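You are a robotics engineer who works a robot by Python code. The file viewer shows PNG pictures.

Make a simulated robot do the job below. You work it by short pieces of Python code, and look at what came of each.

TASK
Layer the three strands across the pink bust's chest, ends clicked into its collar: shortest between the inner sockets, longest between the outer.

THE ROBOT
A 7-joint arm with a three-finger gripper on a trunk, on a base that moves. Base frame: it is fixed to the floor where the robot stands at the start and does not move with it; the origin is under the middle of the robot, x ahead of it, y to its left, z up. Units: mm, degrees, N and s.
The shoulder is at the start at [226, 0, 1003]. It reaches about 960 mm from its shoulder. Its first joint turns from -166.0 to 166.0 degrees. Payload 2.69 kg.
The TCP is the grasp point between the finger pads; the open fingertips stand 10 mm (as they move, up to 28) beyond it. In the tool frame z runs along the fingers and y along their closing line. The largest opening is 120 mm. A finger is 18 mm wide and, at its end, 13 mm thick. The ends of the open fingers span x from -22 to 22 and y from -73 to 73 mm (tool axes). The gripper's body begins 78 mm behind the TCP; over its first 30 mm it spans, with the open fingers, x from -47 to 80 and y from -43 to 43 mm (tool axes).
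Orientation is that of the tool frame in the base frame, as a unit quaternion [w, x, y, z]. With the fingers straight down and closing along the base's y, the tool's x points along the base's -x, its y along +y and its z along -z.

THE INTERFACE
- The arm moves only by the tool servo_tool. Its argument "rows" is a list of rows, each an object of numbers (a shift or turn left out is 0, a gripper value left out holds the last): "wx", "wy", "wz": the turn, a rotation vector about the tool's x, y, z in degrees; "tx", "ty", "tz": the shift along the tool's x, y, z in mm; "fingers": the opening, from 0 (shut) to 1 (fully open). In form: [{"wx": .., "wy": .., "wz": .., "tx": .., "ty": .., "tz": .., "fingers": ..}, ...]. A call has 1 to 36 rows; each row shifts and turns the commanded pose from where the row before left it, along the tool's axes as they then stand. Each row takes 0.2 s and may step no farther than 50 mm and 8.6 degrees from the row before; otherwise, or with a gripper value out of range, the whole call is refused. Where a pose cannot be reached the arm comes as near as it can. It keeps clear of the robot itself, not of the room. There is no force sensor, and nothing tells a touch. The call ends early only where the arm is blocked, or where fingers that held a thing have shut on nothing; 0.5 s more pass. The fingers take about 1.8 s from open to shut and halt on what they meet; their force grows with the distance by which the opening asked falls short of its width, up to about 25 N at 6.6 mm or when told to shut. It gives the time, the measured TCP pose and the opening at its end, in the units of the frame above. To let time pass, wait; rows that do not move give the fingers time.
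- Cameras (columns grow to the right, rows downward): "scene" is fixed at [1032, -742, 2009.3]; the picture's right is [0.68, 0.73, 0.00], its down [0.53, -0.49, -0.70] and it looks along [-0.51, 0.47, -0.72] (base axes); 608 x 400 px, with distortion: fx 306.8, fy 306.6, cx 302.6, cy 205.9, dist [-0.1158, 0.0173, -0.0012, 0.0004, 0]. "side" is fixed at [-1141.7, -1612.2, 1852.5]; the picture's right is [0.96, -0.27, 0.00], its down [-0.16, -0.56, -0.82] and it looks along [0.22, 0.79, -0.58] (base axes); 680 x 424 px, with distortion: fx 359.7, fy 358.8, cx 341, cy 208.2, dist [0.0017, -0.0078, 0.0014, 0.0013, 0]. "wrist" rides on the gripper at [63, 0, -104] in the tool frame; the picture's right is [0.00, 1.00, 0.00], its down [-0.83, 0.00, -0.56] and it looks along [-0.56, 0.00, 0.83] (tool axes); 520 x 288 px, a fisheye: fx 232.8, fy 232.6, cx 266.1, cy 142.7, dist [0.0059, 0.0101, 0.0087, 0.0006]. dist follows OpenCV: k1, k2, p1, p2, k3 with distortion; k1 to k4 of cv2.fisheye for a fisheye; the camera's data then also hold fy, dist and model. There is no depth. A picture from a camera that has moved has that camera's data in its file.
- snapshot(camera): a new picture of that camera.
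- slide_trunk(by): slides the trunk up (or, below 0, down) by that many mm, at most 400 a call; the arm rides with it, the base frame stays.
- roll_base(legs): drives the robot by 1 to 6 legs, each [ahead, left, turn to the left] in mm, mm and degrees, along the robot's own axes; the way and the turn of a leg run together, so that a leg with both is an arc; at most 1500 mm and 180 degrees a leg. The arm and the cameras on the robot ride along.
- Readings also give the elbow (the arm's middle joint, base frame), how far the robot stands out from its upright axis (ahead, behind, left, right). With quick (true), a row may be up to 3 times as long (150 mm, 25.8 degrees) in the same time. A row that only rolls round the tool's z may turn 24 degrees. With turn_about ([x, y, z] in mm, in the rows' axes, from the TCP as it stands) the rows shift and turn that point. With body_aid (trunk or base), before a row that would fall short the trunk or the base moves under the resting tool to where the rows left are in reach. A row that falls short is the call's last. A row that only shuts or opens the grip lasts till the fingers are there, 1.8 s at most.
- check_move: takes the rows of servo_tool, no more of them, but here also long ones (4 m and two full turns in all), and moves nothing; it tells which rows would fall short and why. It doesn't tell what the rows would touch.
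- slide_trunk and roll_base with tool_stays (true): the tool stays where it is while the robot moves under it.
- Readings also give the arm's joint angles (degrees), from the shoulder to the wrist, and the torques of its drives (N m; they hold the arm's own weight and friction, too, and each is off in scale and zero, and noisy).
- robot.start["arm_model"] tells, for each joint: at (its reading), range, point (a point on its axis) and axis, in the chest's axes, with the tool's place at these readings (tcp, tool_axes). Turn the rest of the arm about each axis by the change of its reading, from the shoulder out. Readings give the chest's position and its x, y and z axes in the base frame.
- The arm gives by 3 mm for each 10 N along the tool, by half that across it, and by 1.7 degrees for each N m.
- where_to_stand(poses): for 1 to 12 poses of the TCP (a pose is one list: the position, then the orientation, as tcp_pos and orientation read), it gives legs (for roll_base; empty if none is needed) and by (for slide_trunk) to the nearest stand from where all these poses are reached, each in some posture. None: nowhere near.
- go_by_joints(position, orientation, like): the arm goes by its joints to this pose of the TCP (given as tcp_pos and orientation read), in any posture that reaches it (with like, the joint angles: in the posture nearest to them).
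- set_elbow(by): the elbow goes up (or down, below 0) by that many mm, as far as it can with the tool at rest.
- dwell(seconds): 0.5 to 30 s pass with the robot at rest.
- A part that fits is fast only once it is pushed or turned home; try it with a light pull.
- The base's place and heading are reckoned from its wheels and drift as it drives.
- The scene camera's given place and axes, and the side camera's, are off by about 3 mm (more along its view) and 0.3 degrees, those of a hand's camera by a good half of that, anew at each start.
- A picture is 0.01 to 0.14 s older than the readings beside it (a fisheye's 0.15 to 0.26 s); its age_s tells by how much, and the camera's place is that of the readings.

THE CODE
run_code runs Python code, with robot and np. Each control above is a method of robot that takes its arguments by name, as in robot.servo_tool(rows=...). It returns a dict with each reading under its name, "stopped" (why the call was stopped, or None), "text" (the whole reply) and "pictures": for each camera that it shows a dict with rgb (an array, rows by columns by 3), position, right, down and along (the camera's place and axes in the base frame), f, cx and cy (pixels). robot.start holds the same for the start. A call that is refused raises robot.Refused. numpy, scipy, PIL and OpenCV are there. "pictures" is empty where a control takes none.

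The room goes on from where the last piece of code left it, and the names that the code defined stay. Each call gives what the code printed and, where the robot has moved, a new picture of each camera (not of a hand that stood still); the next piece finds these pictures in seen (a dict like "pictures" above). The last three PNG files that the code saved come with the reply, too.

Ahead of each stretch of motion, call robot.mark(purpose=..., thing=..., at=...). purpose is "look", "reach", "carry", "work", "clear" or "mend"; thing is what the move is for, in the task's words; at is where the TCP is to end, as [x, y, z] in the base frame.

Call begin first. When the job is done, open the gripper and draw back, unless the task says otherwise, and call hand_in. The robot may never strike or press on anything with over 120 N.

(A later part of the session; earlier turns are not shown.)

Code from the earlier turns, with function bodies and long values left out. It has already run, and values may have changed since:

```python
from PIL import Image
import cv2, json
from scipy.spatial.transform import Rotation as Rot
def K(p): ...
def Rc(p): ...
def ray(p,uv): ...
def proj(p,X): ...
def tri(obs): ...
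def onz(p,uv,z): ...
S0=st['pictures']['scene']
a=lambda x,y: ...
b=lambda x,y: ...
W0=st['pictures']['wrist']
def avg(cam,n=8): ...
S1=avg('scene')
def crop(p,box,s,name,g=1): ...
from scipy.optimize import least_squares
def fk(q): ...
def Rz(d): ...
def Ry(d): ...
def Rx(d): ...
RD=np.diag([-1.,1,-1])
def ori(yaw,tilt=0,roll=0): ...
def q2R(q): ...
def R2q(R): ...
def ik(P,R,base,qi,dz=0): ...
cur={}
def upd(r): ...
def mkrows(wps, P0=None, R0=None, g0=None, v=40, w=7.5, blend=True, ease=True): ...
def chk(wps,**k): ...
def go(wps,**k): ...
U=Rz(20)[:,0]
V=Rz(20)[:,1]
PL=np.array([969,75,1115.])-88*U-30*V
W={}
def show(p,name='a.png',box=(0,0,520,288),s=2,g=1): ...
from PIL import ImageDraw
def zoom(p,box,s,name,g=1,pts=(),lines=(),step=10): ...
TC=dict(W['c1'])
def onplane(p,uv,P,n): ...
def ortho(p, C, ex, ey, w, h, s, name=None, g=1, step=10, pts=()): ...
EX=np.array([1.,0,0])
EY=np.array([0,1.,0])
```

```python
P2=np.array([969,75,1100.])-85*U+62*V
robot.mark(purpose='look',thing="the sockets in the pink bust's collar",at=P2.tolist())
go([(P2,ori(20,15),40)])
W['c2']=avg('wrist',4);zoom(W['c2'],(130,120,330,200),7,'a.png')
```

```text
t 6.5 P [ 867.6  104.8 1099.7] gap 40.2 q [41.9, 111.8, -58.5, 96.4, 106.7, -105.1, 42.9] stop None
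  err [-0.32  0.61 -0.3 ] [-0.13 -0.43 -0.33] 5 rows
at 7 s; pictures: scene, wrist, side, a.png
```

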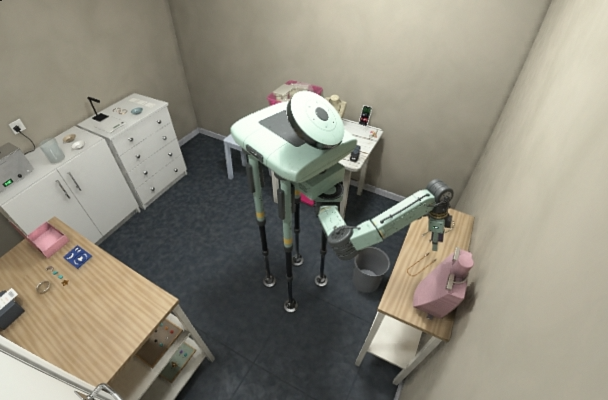

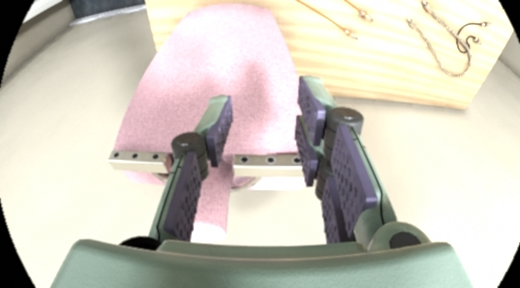

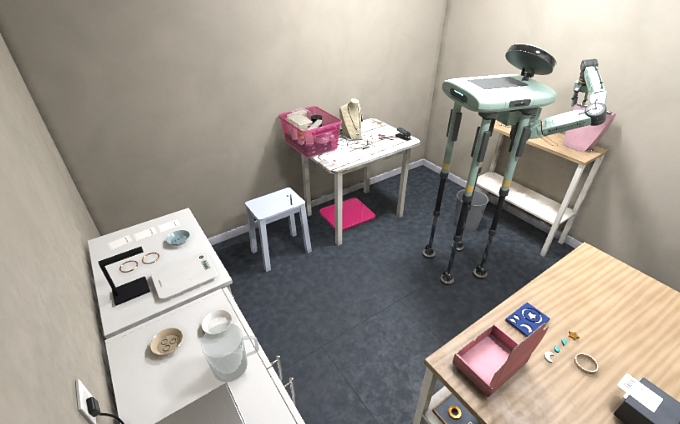

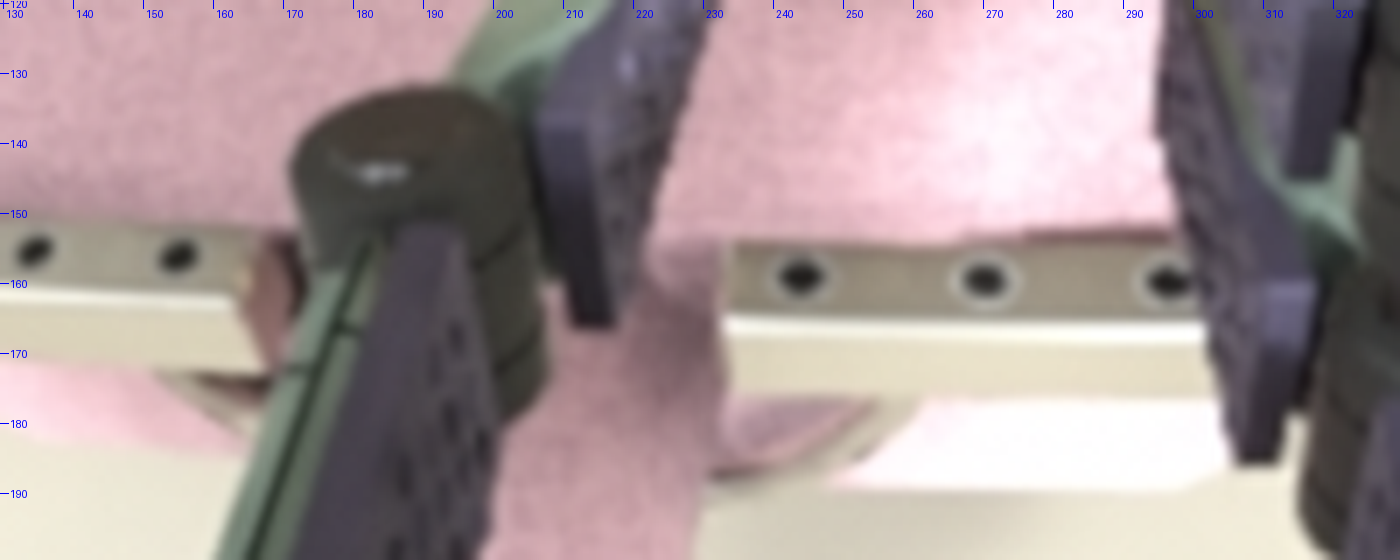

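```python
def dark(p,uv,r=4.5):
    G=p['rgb'].astype(float).mean(2);u=np.array(uv,float)
    for it in range(4):
        x0,y0=int(round(u[0])),int(round(u[1]));n=int(r)+2
        yy,xx=np.mgrid[y0-n:y0+n+1,x0-n:x0+n+1];g=G[yy,xx];m=((xx-u[0])**2+((yy-u[1])*1.2)**2)<=r*r
        th=g[m].min()+.65*(np.percentile(g[m],85)-g[m].min());w=np.clip(th-g,0,None)*m
        u=np.array([(w*xx).sum(),(w*yy).sum()])/w.sum()
    return u
H={'c1':{2:(247.8,149.8),4:(359,150.7),5:(379.3,150.8)},'c2':{0:(116,154),1:(134.5,155),2:(155,156),3:(244,159),4:(270,159.5),5:(296.5,160)}}
for k in H:
    for i in H[k]: H[k][i]=dark(W[k],H[k][i],4.2 if (k,i)!=('c2',5) else 3.4)
H['c2'][5]=np.array([296.4,159.8])
print(H)
for i in (2,4,5): print(i,tri([(W[k],H[k][i]) for k in H]))
def socks(x):
    v=Rz(x[3])[:,1];return np.array([x[:3]+v*s for s in(-x[4]-2*x[5],-x[4]-x[5],-x[4],x[4],x[4]+x[5],x[4]+2*x[5])])
s=least_squares(lambda x:np.concatenate([proj(W[k],socks(x)[i])-H[k][i] for k in H for i in H[k]]),[963,70,1060,20,43,24]);print(s.x,s.fun);CX=s.x
def toolpose(p):
    Rct=np.array([[0,1,0],[-0.829,0,-0.559],[-0.559,0,0.829]]).T;u,_,v=np.linalg.svd(Rct);Rct=u@v
    R=Rc(p)@Rct.T;return p['position']-R@np.array([63,0,-104.]),R
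def rv(Ra,Rb): return np.degrees(Rot.from_matrix(Ra.T@Rb).as_rotvec())
for p in [seen['wrist'],W['c2'],robot.snapshot(camera='wrist')['pictures']['wrist'],cur['r']['pictures'].get('wrist',W['c2']),W['c1']]:
    P,R=toolpose(p);print(P,rv(ori(20,15),R))
print(P2,PL,cur['P'],rv(ori(20,15),cur['R']));print(robot.snapshot(camera='wrist')['text'])
print(toolpose(W0)[0],rv(RD,toolpose(W0)[1]),toolpose(W['w1'])[0],rv(RD,toolpose(W['w1'])[1]))
zoom(W['c2'],(330,0,500,85),8,'c.png',2)
```

```text
{'c1': {2: array([248.22, 150.3 ]), 4: array([359.18, 151.3 ]), 5: array([379.4 , 151.37])}, 'c2': {0: array([115.9 , 154.52]), 1: array([134.51, 155.45]), 2: array([155.13, 156.19]), 3: array([243.99, 159.13]), 4: array([270.21, 159.56]), 5: array([296.4, 159.8])}}
2 (array([ 984.62,   31.46, 1053.99]), [array([-0.1, -1.5]), array([0.1, 1.5])])
4 (array([ 946.69,  139.65, 1054.57]), [array([-0.1, -1.1]), array([0.1, 1.3])])
5 (array([ 938.88,  163.09, 1054.31]), [array([-0.1, -1.1]), array([0.1, 1.3])])
[ 969.55   73.99 1053.6    18.63   44.98   24.72] [-0.01 -2.29 -0.41 -1.44 -0.38 -1.26 -0.23  0.63  0.04  0.62  0.13  0.8   0.12  0.78  0.28  0.89  0.2   1.04]
[ 866.84  105.32 1099.42] [-0.27 -0.17 -0.54]
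[ 866.84  105.32 1099.42] [-0.27 -0.17 -0.54]
[ 866.84  105.32 1099.42] [-0.27 -0.17 -0.54]
[ 866.84  105.32 1099.42] [-0.27 -0.17 -0.54]
[ 895.23   17.61 1116.01] [ 0.06  0.29 -0.24]
[ 867.92  104.19 1100.  ] [ 896.57   16.71 1115.  ] [ 867.6  104.8 1099.7] [-0.13 -0.43 -0.33]
taken
[ 347.28  291.59 1000.47] [-0.    0.12 -0.26] [516.68 290.62 999.04] [ 0.03  0.23 -0.16]
at 7 s; pictures: c.png
```

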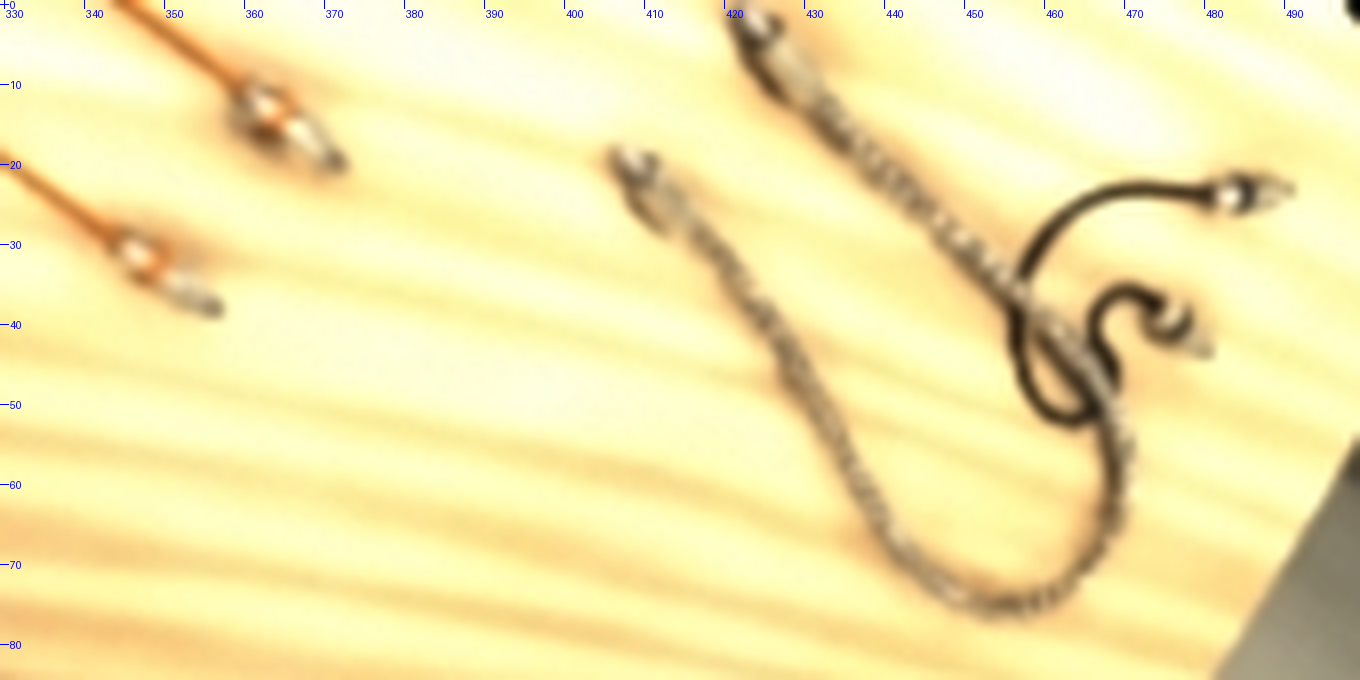

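```python
U=Rz(18.7)[:,0];V=Rz(18.7)[:,1];C=CX[:3].copy()
def uvz(P): P=np.array(P,float);return np.stack([(P-C)@U,(P-C)@V,P[...,2]],-1)
def xyz(u,v,z): P=C+u*U+v*V;P[2]=z;return P
robot.mark(purpose='reach',thing='first end of the middle (gold) strand',at=[873,245,824])
go([((868,250,885),ori(82),40)])
W['g1']=avg('wrist',4);zoom(W['g1'],(160,0,340,110),7,'a.png',1.5)
```

```text
t 9.2 P [868.9 249.2 886.9] gap 40.2 q [19.1, 98.8, -81.2, 92.3, 99.6, -98.3, -7.2] stop None
  err [ 0.9 -0.8  1.9] [-0.32  0.02  0.28] 11 rows
at 9 s; pictures: scene, wrist, side, a.png
```

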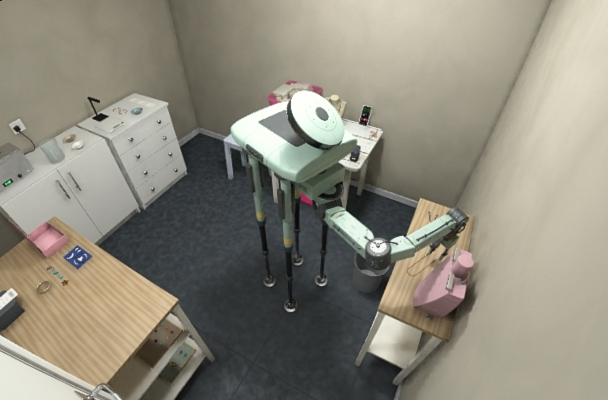

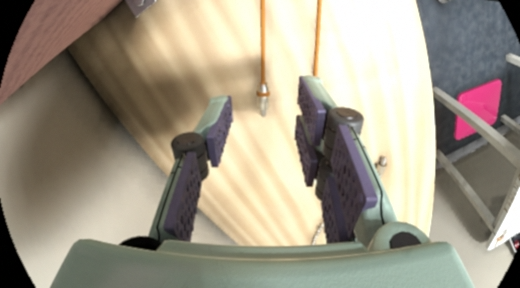

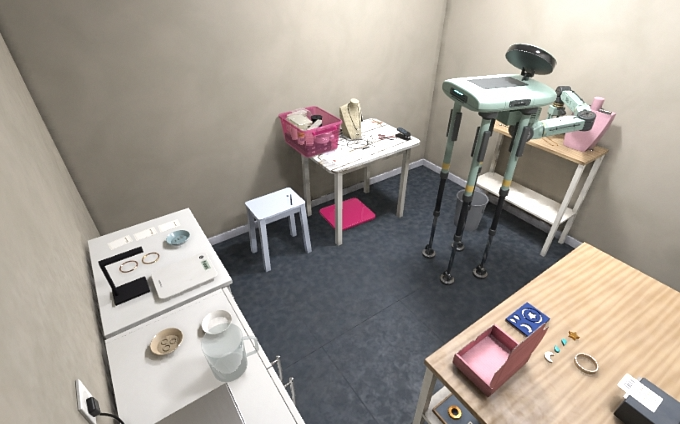

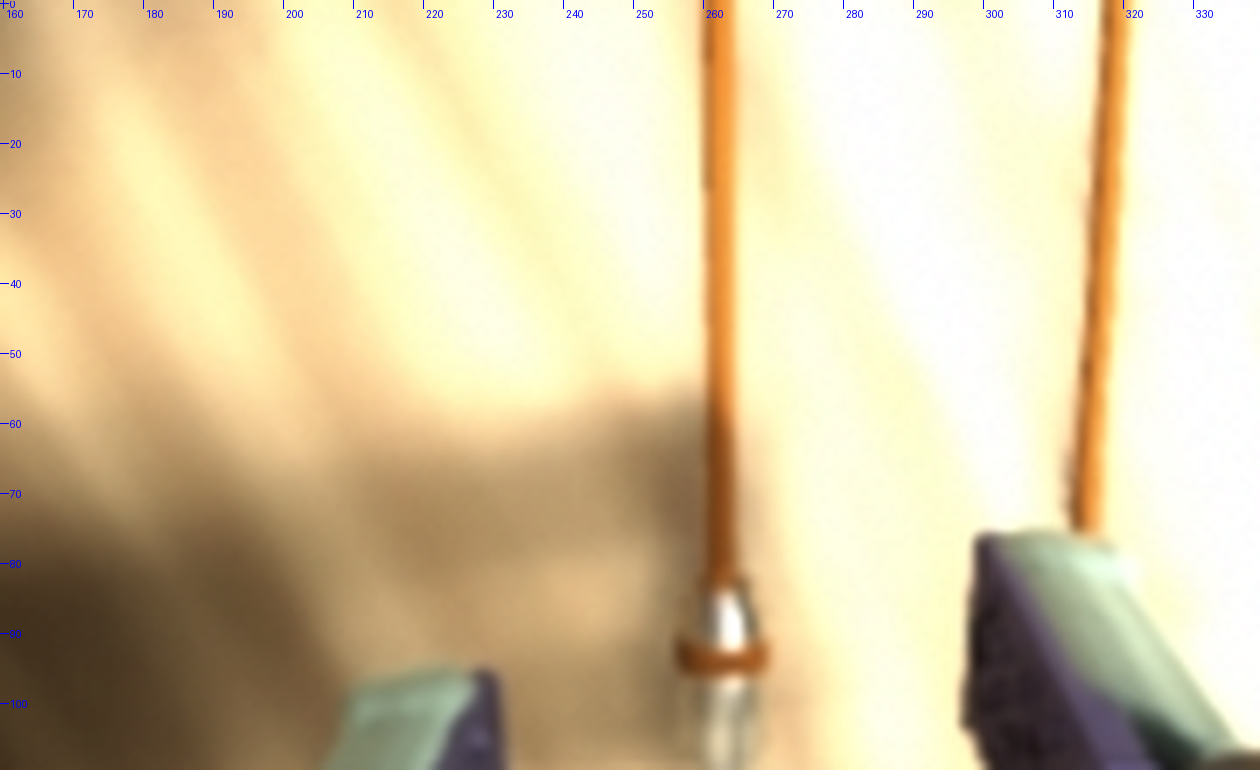

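```python
zoom(W['g1'],(240,75,290,125),18,'a.png',1.5)
obs=[(W['g1'],(262.7,92.8)),(W['c2'],(348.3,32.6)),(W['c1'],(389.2,38.6))]
print(tri(obs),tri(obs[:2]),tri([obs[0],obs[2]]))
zoom(W['w1'],(235,195,315,235),14,'b.png',1.5)
S2=avg('scene',4);zoom(S2,(420,200,490,290),11,'c.png')
```

```text
(array([872.17, 260.86, 801.06]), [array([0.1, 0.9]), array([-0.6,  0.3]), array([ 0.3, -0.5])]) (array([871.7 , 261.1 , 800.43]), [array([0.6, 0.8]), array([-0.5, -0. ])]) (array([872.24, 258.24, 805.27]), [array([-0.5, -0.1]), array([ 0.2, -0.1])])
at 9 s; pictures: a.png, b.png, c.png
```

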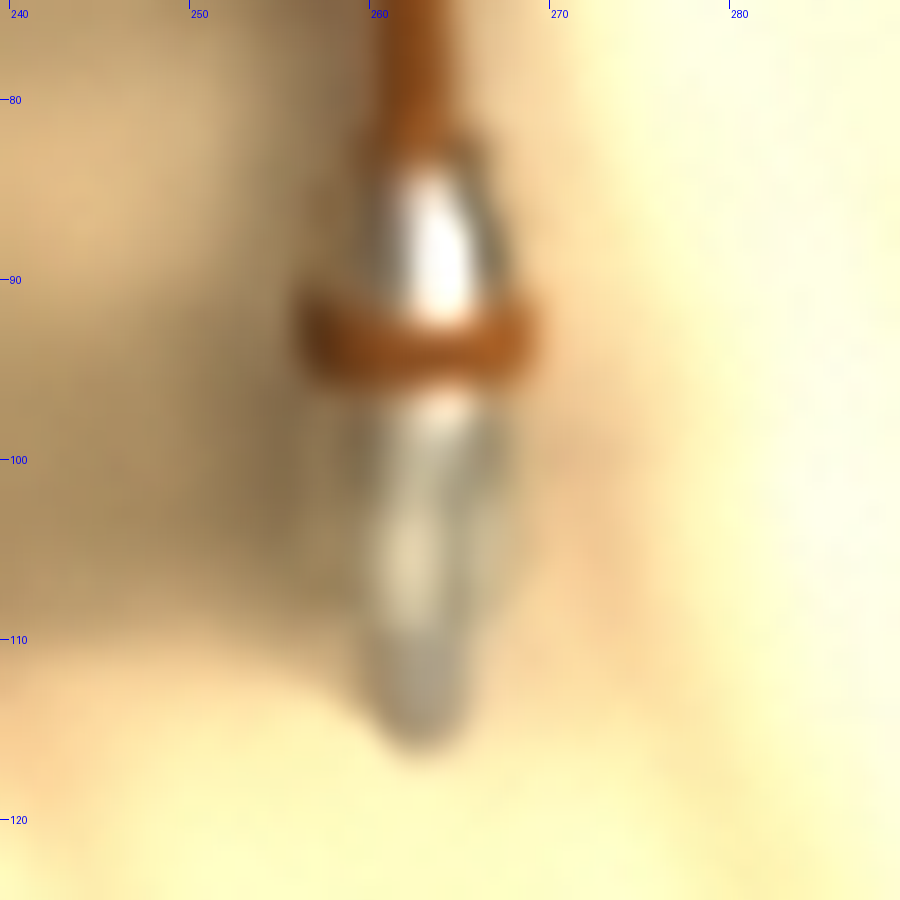

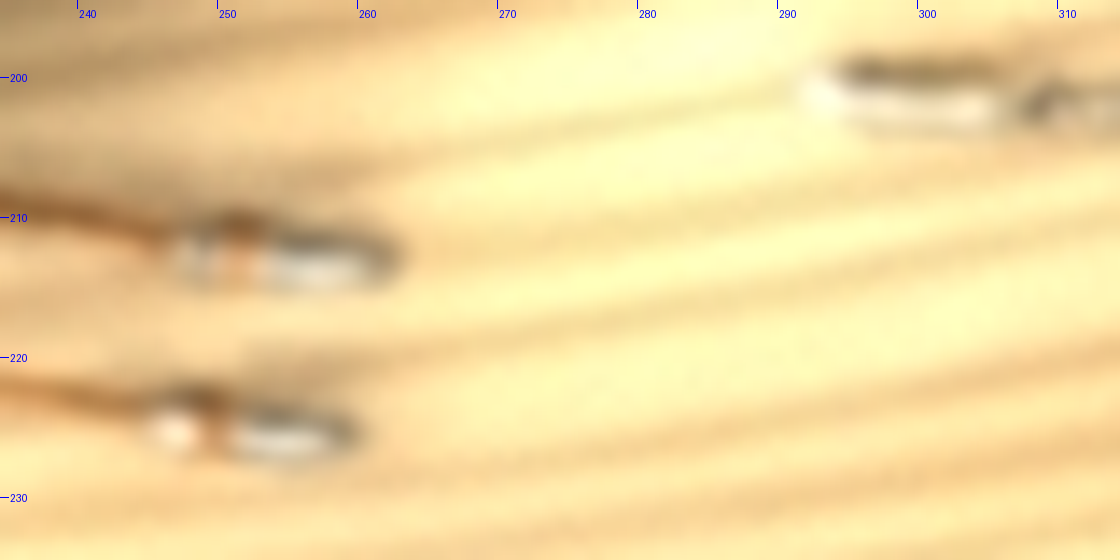

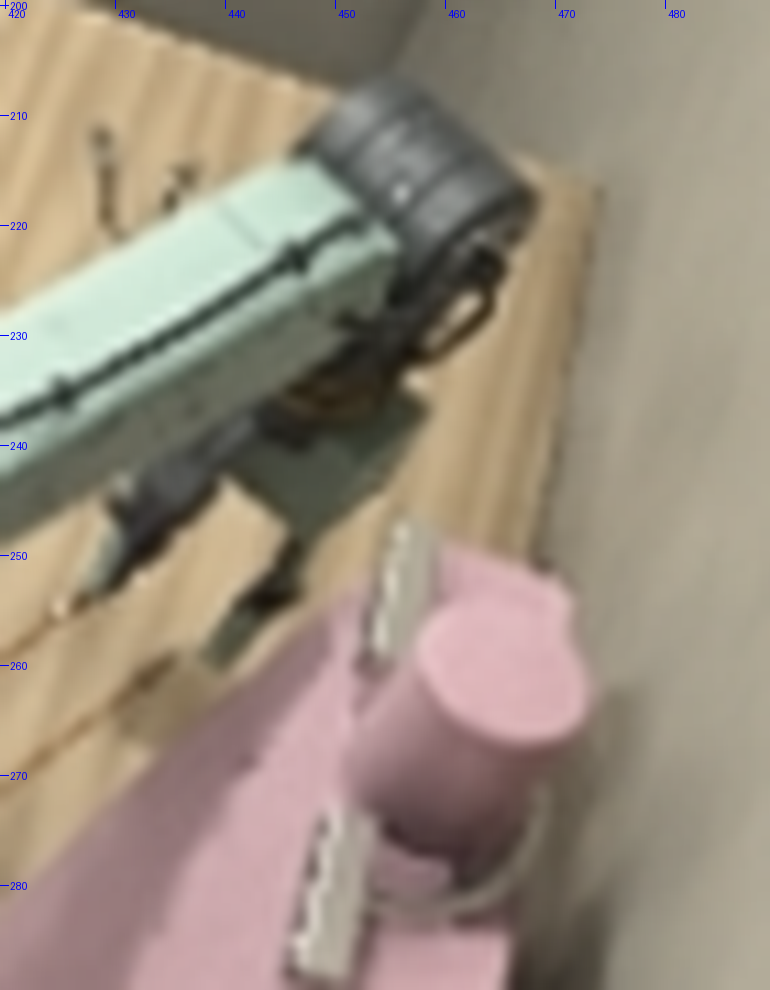

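```python
for uv in [(262,10),(262.3,50),(262.5,83),(262.7,92.8),(263,109),(263,116)]: print(onz(W['g1'],uv,802))
go([((870.7,251.5,845),ori(82),26)])
W['g2']=avg('wrist',4);zoom(W['g2'],(215,60,315,150),10,'a.png',1.2)
```

```text
[862.47 190.26 802.  ]
[866.91 222.44 802.  ]
[870.89 250.72 802.  ]
[872.03 259.65 802.  ]
[874.04 275.09 802.  ]
[875.07 282.06 802.  ]
t 10.1 P [870.  252.4 843.8] gap 25.9 q [18.9, 95.3, -84.0, 93.7, 95.5, -95.9, -7.0] stop None
  err [-0.7  0.9 -1.2] [ 0.11  0.4  -0.3 ] 2 rows
at 10 s; pictures: scene, wrist, side, a.png
```

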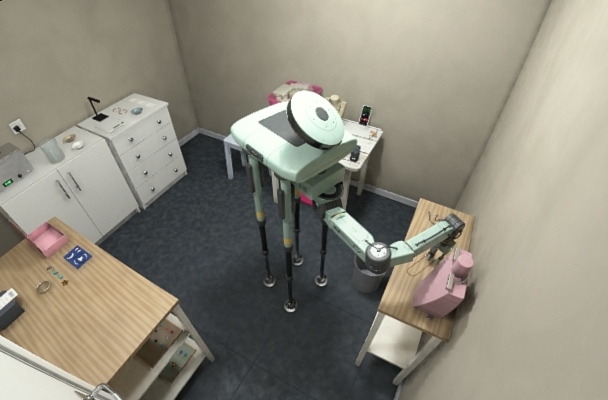

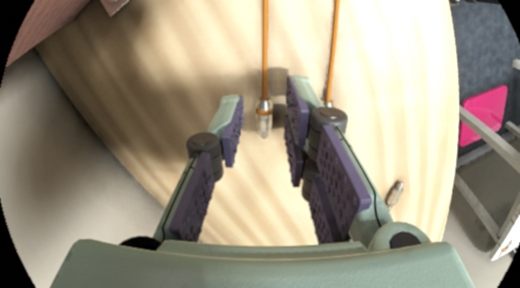

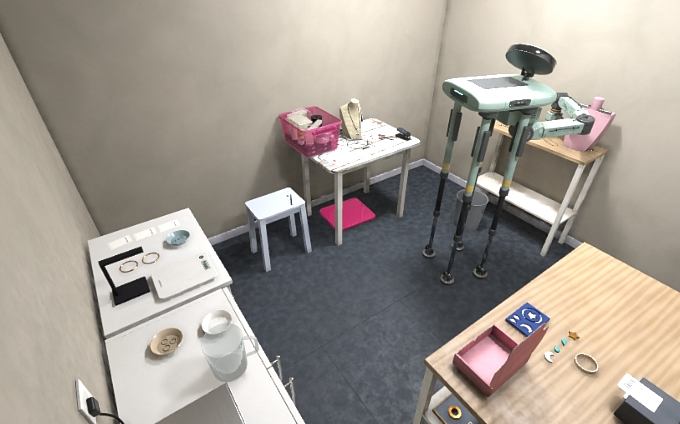

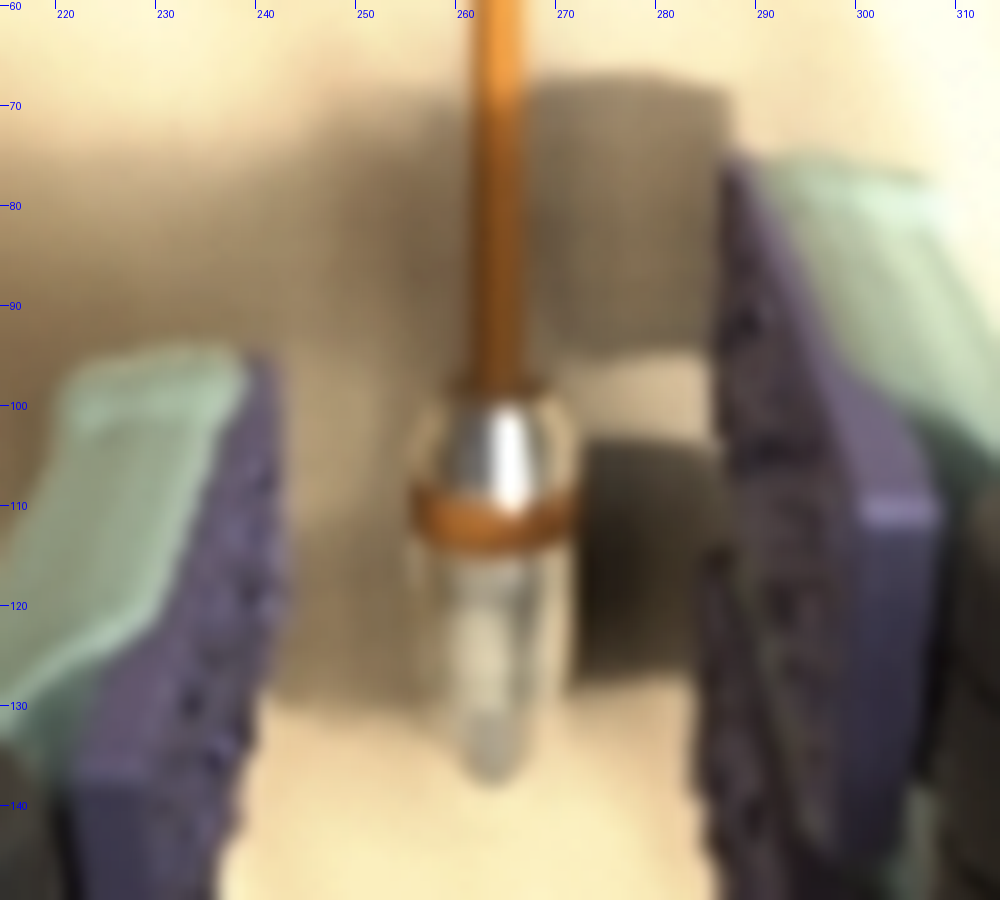

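```python
for z in (790,795,800,805):
    print(z,'shadow',np.linalg.norm(onz(W['g2'],(277,67),z)-onz(W['g2'],(277,127.5),z)),
      'ring',onz(W['g1'],(262.7,92.8),z+5),onz(W['g2'],(264,110.3),z+5))
def cordx(p,row,x0,hw=6):
    A=p['rgb'][row-2:row+3,int(x0)-hw:int(x0)+hw+1].astype(float).mean(0);w=np.clip(np.percentile(A[:,2],70)*.8-A[:,2],0,None)
    return (w*np.arange(int(x0)-hw,int(x0)+hw+1)).sum()/w.sum()
for z in (792,797,802):
    out=[]
    for k,xa,xb,rows in [('g1',262,lambda r:319-r*4/75,range(5,70,5)),('g2',265,lambda r:337-r*7/95,range(10,85,5))]:
        A=onz(W[k],[(cordx(W[k],r,xa),r) for r in rows],z);B=onz(W[k],[(cordx(W[k],r,xb(r)),r) for r in rows],z)
        out.append([np.polyval(np.polyfit(Q[:,1],Q[:,0],1),220) for Q in (A,B)])
    print(z,np.array(out).ravel(),np.diff(out).ravel())
zoom(W['g1'],(360,140,410,190),14,'a.png',1.5);zoom(W['g2'],(370,165,420,215),14,'b.png',1.5)
ortho(W['g2'],(873,265,801),Rz(82)[:,1],Rz(82)[:,0],40,60,15,'c.png',1.3,5)
```

```text
790 shadow 48.609515207892336 ring [872.49 262.38 795.  ] [872.67 262.52 795.  ]
795 shadow 47.0780244956084 ring [872.16 260.43 800.  ] [872.3  260.16 800.  ]
800 shadow 45.54653378332442 ring [871.84 258.47 805.  ] [871.93 257.81 805.  ]
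805 shadow 44.01504307104053 ring [871.51 256.52 810.  ] [871.56 255.45 810.  ]
792 [866.77 820.62 866.92 820.49] [-46.16 -46.43]
797 [866.72 821.73 866.87 821.93] [-44.99 -44.94]
802 [866.67 822.84 866.83 823.37] [-43.83 -43.46]
at 10 s; pictures: a.png, b.png, c.png
```

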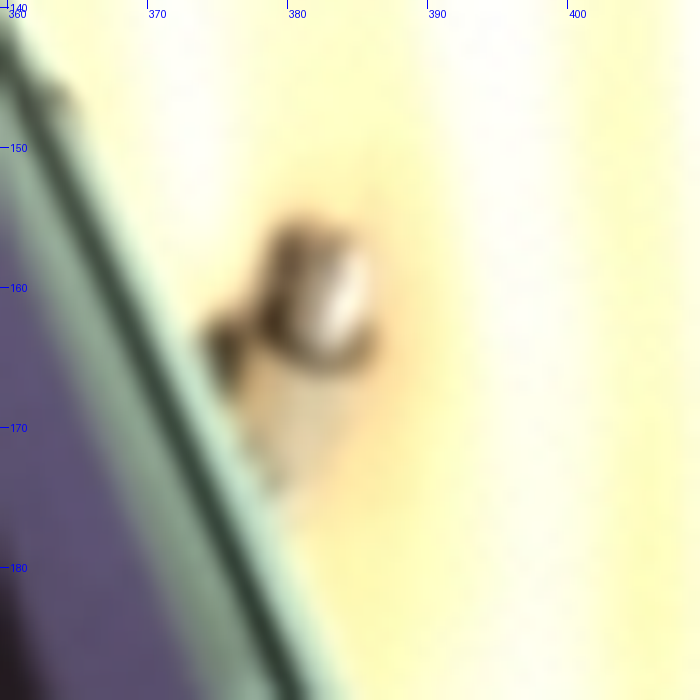

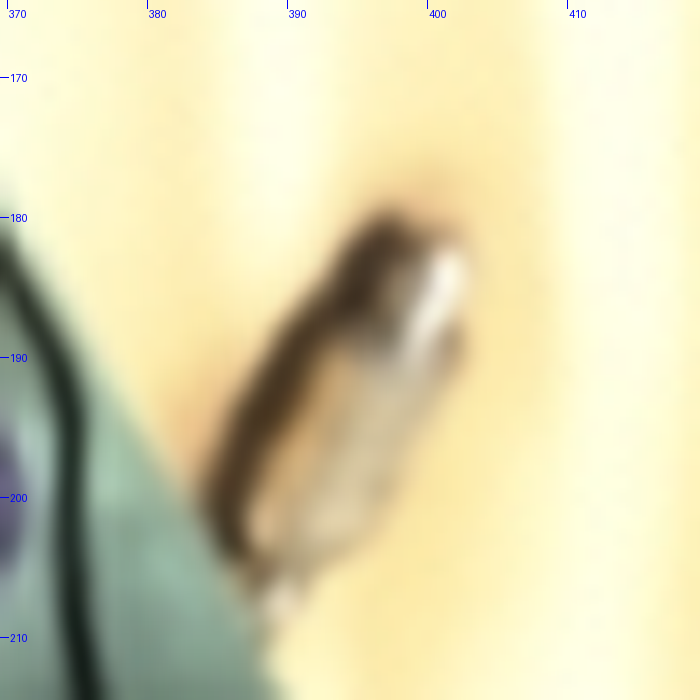

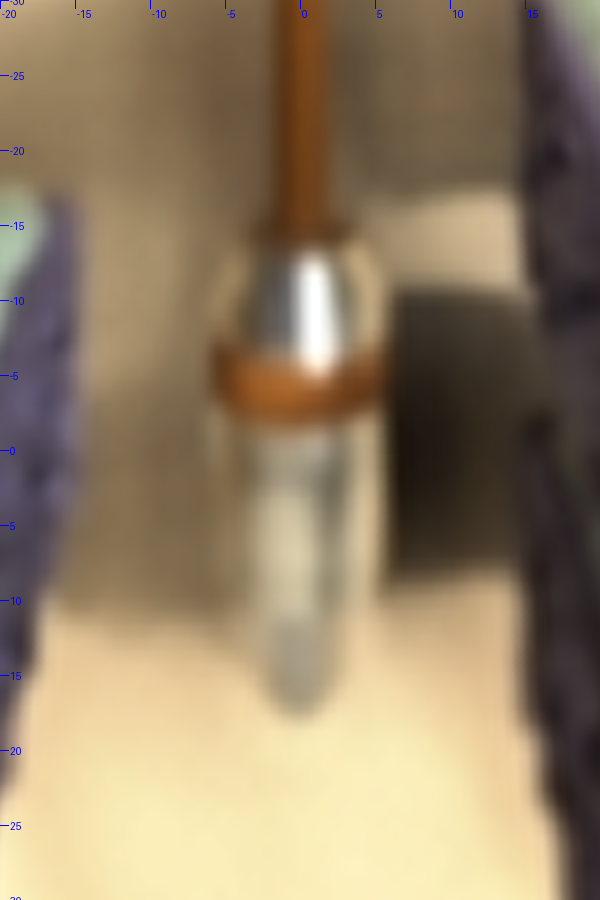

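```python
ang=np.radians(34.0);Rct=np.array([[0,1,0],[-np.cos(ang),0,-np.sin(ang)],[-np.sin(ang),0,np.cos(ang)]]).T;pct=np.array([63,0,-104.])
def posed(p,P=None,R=None):
    P=cur['P'] if P is None else P;R=cur['R'] if R is None else R
    q=dict(p);M=R@Rct;q.update(position=P+R@pct,right=M[:,0],down=M[:,1],along=M[:,2],P=np.array(P),R=np.array(R),raw=p.get('raw',p));return q
def intool(p): return posed(p,np.zeros(3),np.eye(3))
def blendpose(P,R,P2,R2,al): return P+al*(P2-P),R@Rot.from_rotvec(al*Rot.from_matrix(R.T@R2).as_rotvec()).as_matrix()
def go(wps,al=.3,**k):
    rows,_=mkrows(wps,**k)
    for i in range(0,len(rows),36):
        r=upd(robot.servo_tool(rows=rows[i:i+36]))
        if r['stopped']: print(r['text']);return r
    Pt,Rt=np.array(wps[-1][0],float),wps[-1][1]
    Pm,Rm=blendpose(cur['P'],cur['R'],*toolpose(robot.snapshot(camera='wrist')['pictures']['wrist']),.35)
    e=Pm-Pt;print('  err uvz',np.array([e@U,e@V,e[2]]),rv(Rt,Rm),len(rows),'rows; tq',r['joint torques'])
    if np.linalg.norm(e)>6: al=1;print(r['text'])
    cur['P'],cur['R']=blendpose(Pt,Rt,Pm,Rm,al);cur['Pm']=Pm;cur['Rm']=Rm
    return r
def grip(g):
    P,R=cur['P'],cur['R'];r=upd(robot.servo_tool(rows=[{'fingers':g/120}]));e=cur['P']-P;print('  err uvz',np.array([e@U,e@V,e[2]]),rv(R,cur['R']),r['joint torques']);cur['P'],cur['R']=P,R;return r
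def pic(n): W[n]=posed(avg('wrist',4));return W[n]
Pc,Rc_=toolpose(W['g2']);print(Pc,rv(ori(82),Rc_))
cur['P'],cur['R']=blendpose(cur['P'],cur['R'],Pc,Rc_,.4)
cur['P'],cur['R']=blendpose(cur['P'],cur['R'],np.array([870.7,251.5,845]),ori(82),.25)
p=posed(W['g2']);ring=onz(p,(264,110.0),801);tip=onz(p,(263.7,138),801);print(cur['P'],ring,tip)
Y0=-1.3 # where the finger centre line shows in the nominal camera
d=Rz(82)[:,0];G=tip-d*32.0-Rz(82)[:,1]*Y0;G[2]=824.5;print(G)
go([(G,ori(82))],v=8)
zoom(pic('g3'),(215,65,315,165),9,'a.png',1.2,pts=proj(intool(p),[(-22,13,28),(22,13,28),(-24,0,23),(-32,0,23)]))
```

```text
[869.58 251.6  844.13] [ 0.14  0.52 -0.56]
[870.05 251.93 844.2 ] [872.69 260.   801.  ] [876.14 283.04 801.  ]
[870.4  251.54 824.5 ]
t 11.4 P [869.4 250.8 829.1] gap 25.4 q [19.4, 94.5, -85.5, 94.3, 94.9, -94.0, -6.6] stop None
  err uvz [-0.75  0.45  4.36] [-0.03 -0.07  0.22] 5 rows; tq [-1.97, 15.5, 7.23, 0.78, 0.16, 0.02, -0.02]
at 11 s; pictures: scene, wrist, side, a.png
```

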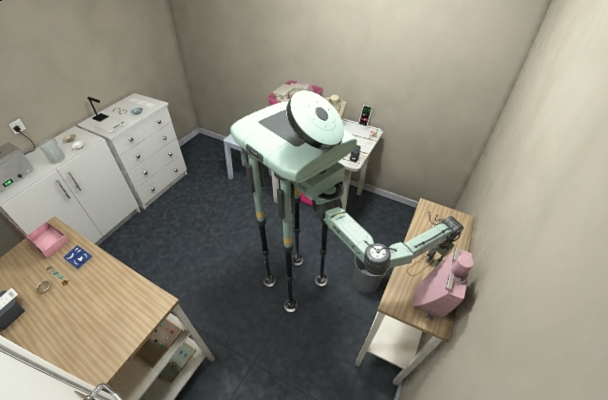

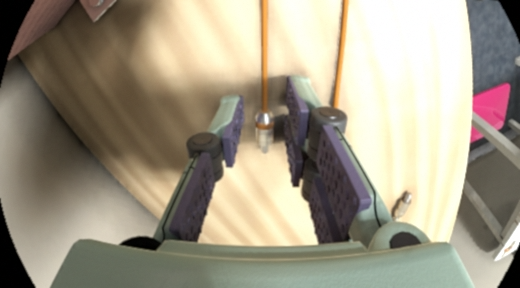

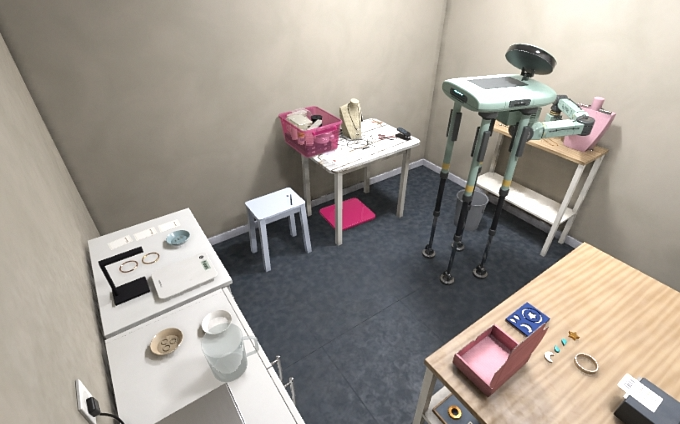

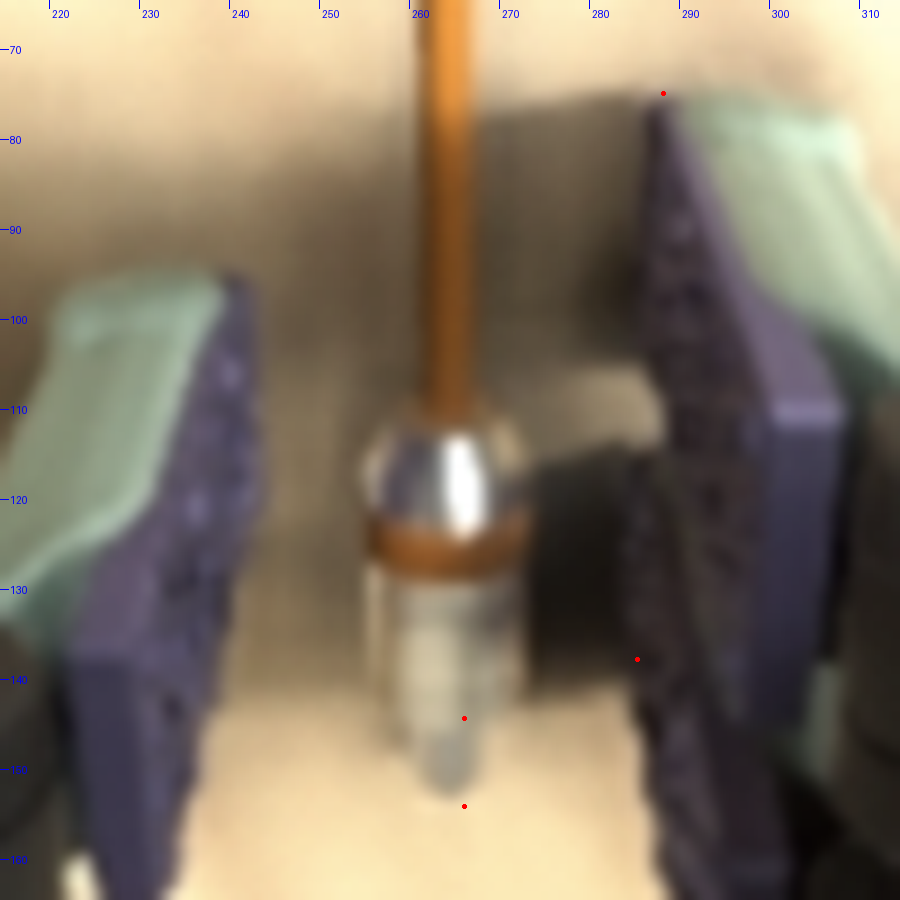

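```python
cur['P']=G.copy();ZG=829.6
G2=G-0.7*d;G2[2]=ZG
go([(G2,ori(82))]);grip(0)
zoom(pic('g4'),(215,65,315,165),9,'a.png',1.0,pts=proj(intool(p),[(-22,5,28),(22,5,28),(-24,0,23),(-32,0,23)]))
```

```text
t 11.8 P [869.5 250.7 829.2] gap 25.4 q [19.4, 94.5, -85.4, 94.3, 95.0, -94.1, -6.6] stop None
  err uvz [-0.43  0.75 -0.4 ] [-0.08  0.04  0.18] 1 rows; tq [-0.81, 19.73, 11.02, -0.38, -0.1, -0.35, -0.1]
t 12.8 P [871.5 250.  828.7] gap 10.4 q [19.5, 94.5, -85.4, 94.3, 95.0, -94.2, -6.7] stop None
  err uvz [ 0.99 -1.41 -0.78] [-0.06 -0.09  0.29] [-1.86, 19.83, 11.54, -0.1, 0.02, -0.21, -0.06]
at 13 s; pictures: scene, wrist, side, a.png
```

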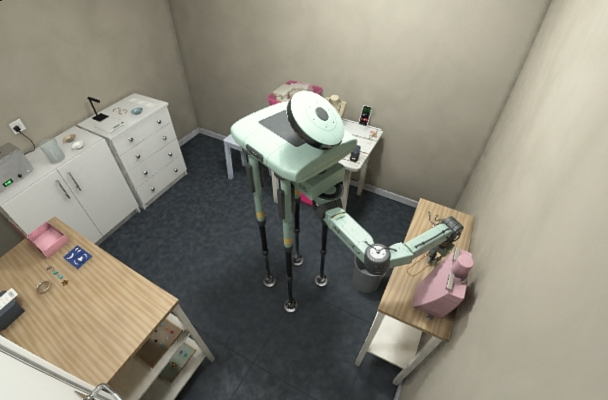

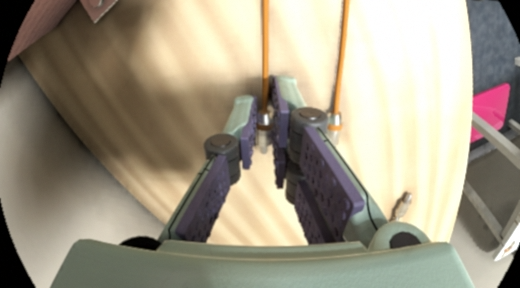

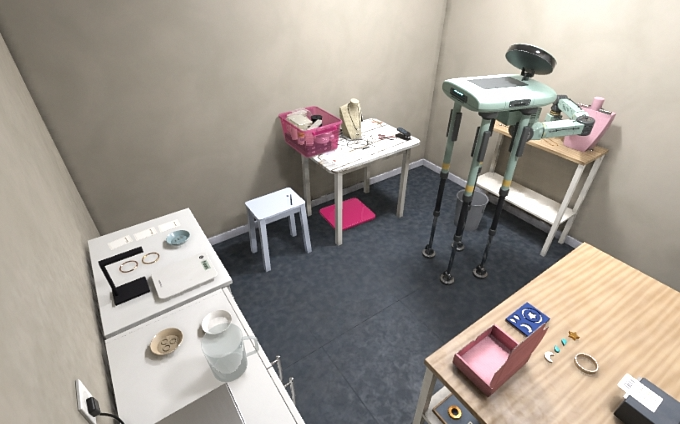

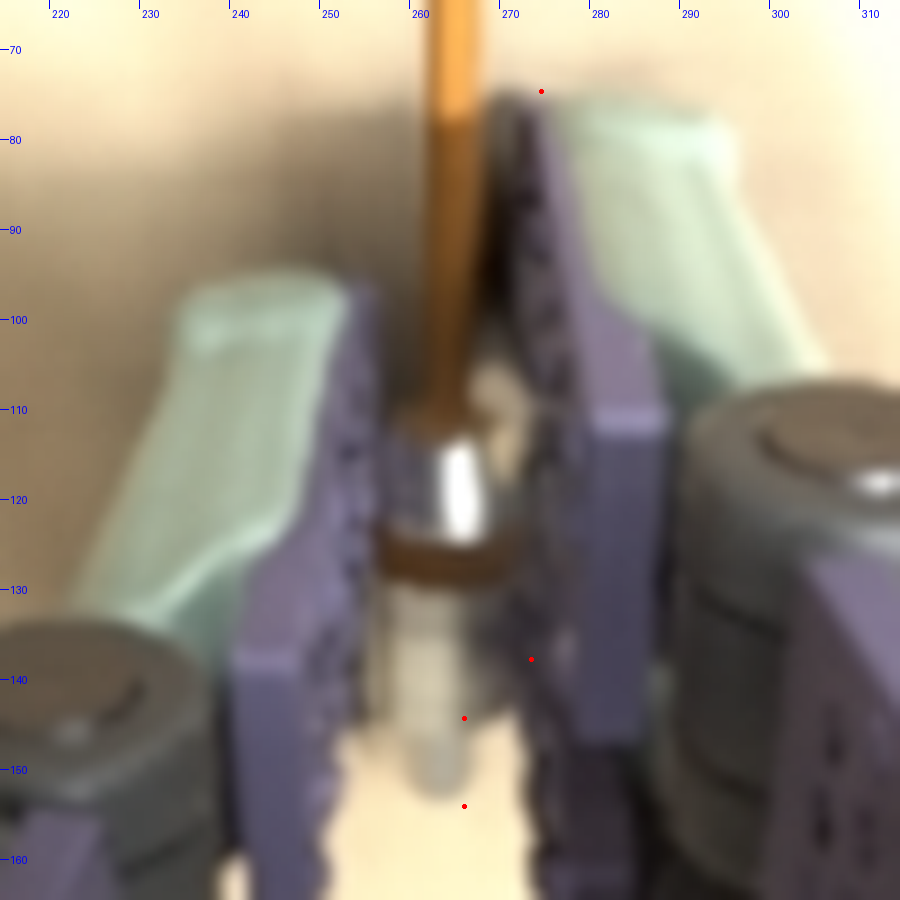

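```python
zoom(W['c2'],(100,140,180,190),16,'a.png',1.5,step=5)
zoom(W['c2'],(225,140,305,190),16,'b.png',1.5,step=5)
for n,a1,a2 in [('ft',(258.7,155.7),(163,161.7)),('rt',(258.7,167),(167.5,173)),('fb',(258.7,146.5),(166.5,152.5)),('hole',H['c1'][2],H['c2'][2])]:
    print(n,uvz(tri([(W['c1'],a1),(W['c2'],a2)])[0]))
wp=[(xyz(-42,195,870),ori(78)),(xyz(-68,150,985),ori(50)),(xyz(-66,90,1062),ori(24)),(xyz(-52,71.4,1077),ori(18.7))]
chk(wp)
```

```text
ft [   1.07  -34.65 1060.07]
rt [  17.52  -34.58 1062.1 ]
fb [   2.65  -34.92 1047.17]
hole [   0.63  -45.11 1053.99]
11 every row is in reach
at 13 s; pictures: scene, wrist, side, a.png, b.png
```

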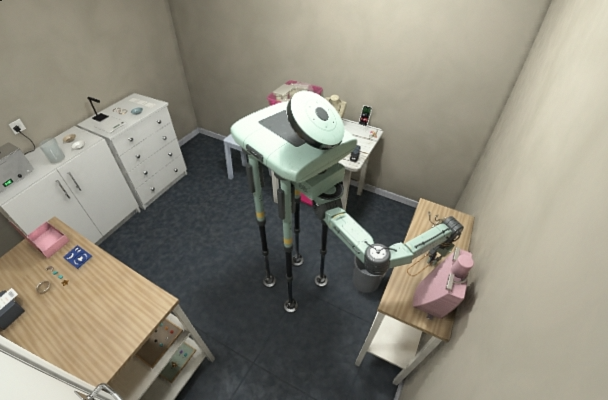

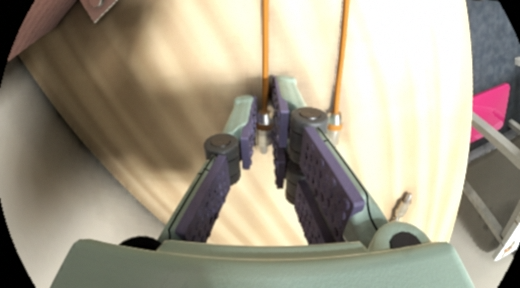

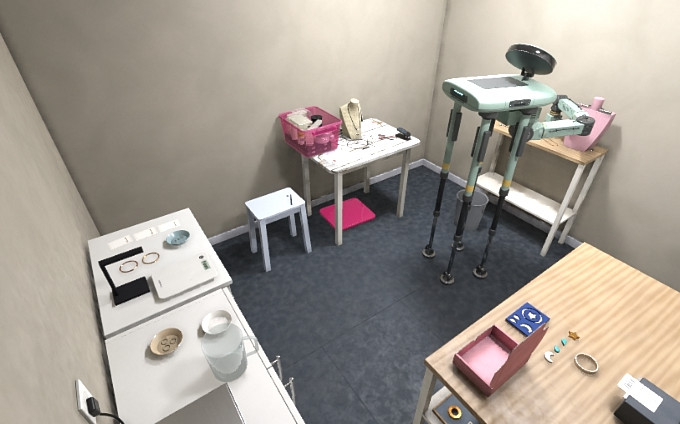

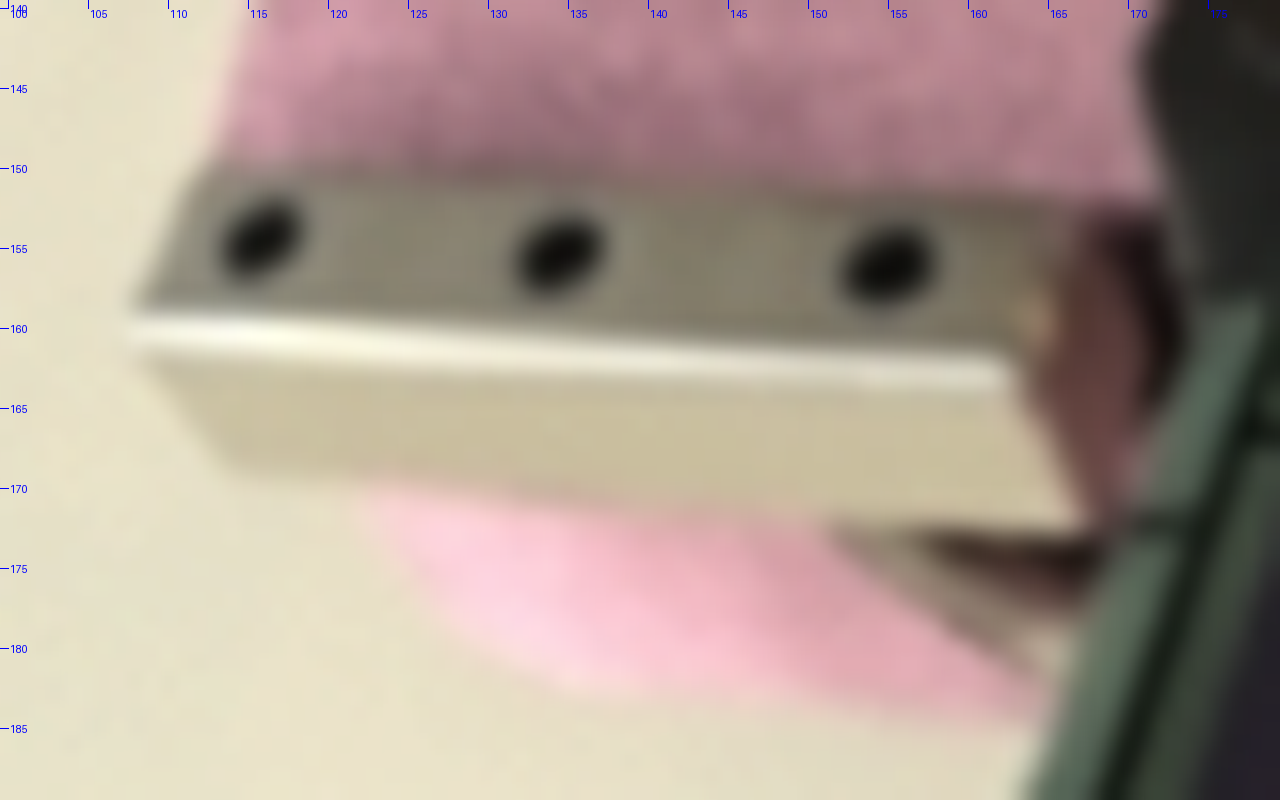

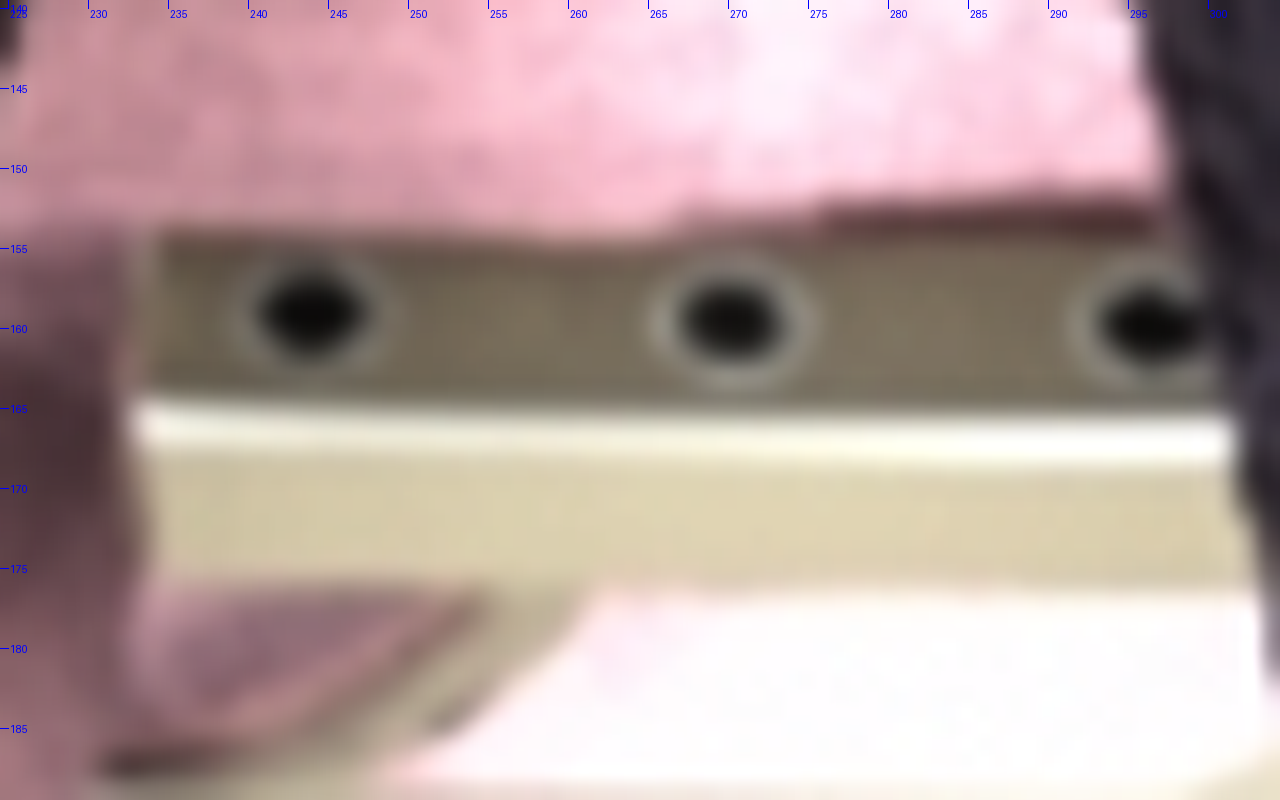

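```python
robot.mark(purpose='carry',thing='first end of the middle (gold) strand, to the left middle socket',at=xyz(-23,71.4,1077).tolist())
go(wp,v=30,w=7)
p=pic('g5');zoom(p,(215,100,315,200),9,'a.png',1.0,pts=proj(p,socks(CX)))
crop(avg('scene',3),(390,215,490,325),8,'b.png')
```

```text
t 16.0 P [ 897.4  123.  1075.1] gap 10.4 q [31.0, 115.7, -71.9, 79.0, 113.4, -110.6, 37.9] stop None
  err uvz [-1.12 -1.65 -1.79] [-0.18 -0.21 -0.12] 13 rows; tq [-1.4, 18.73, 9.96, -1.87, 0.12, -0.16, -0.07]
at 16 s; pictures: scene, wrist, side, a.png, b.png
```

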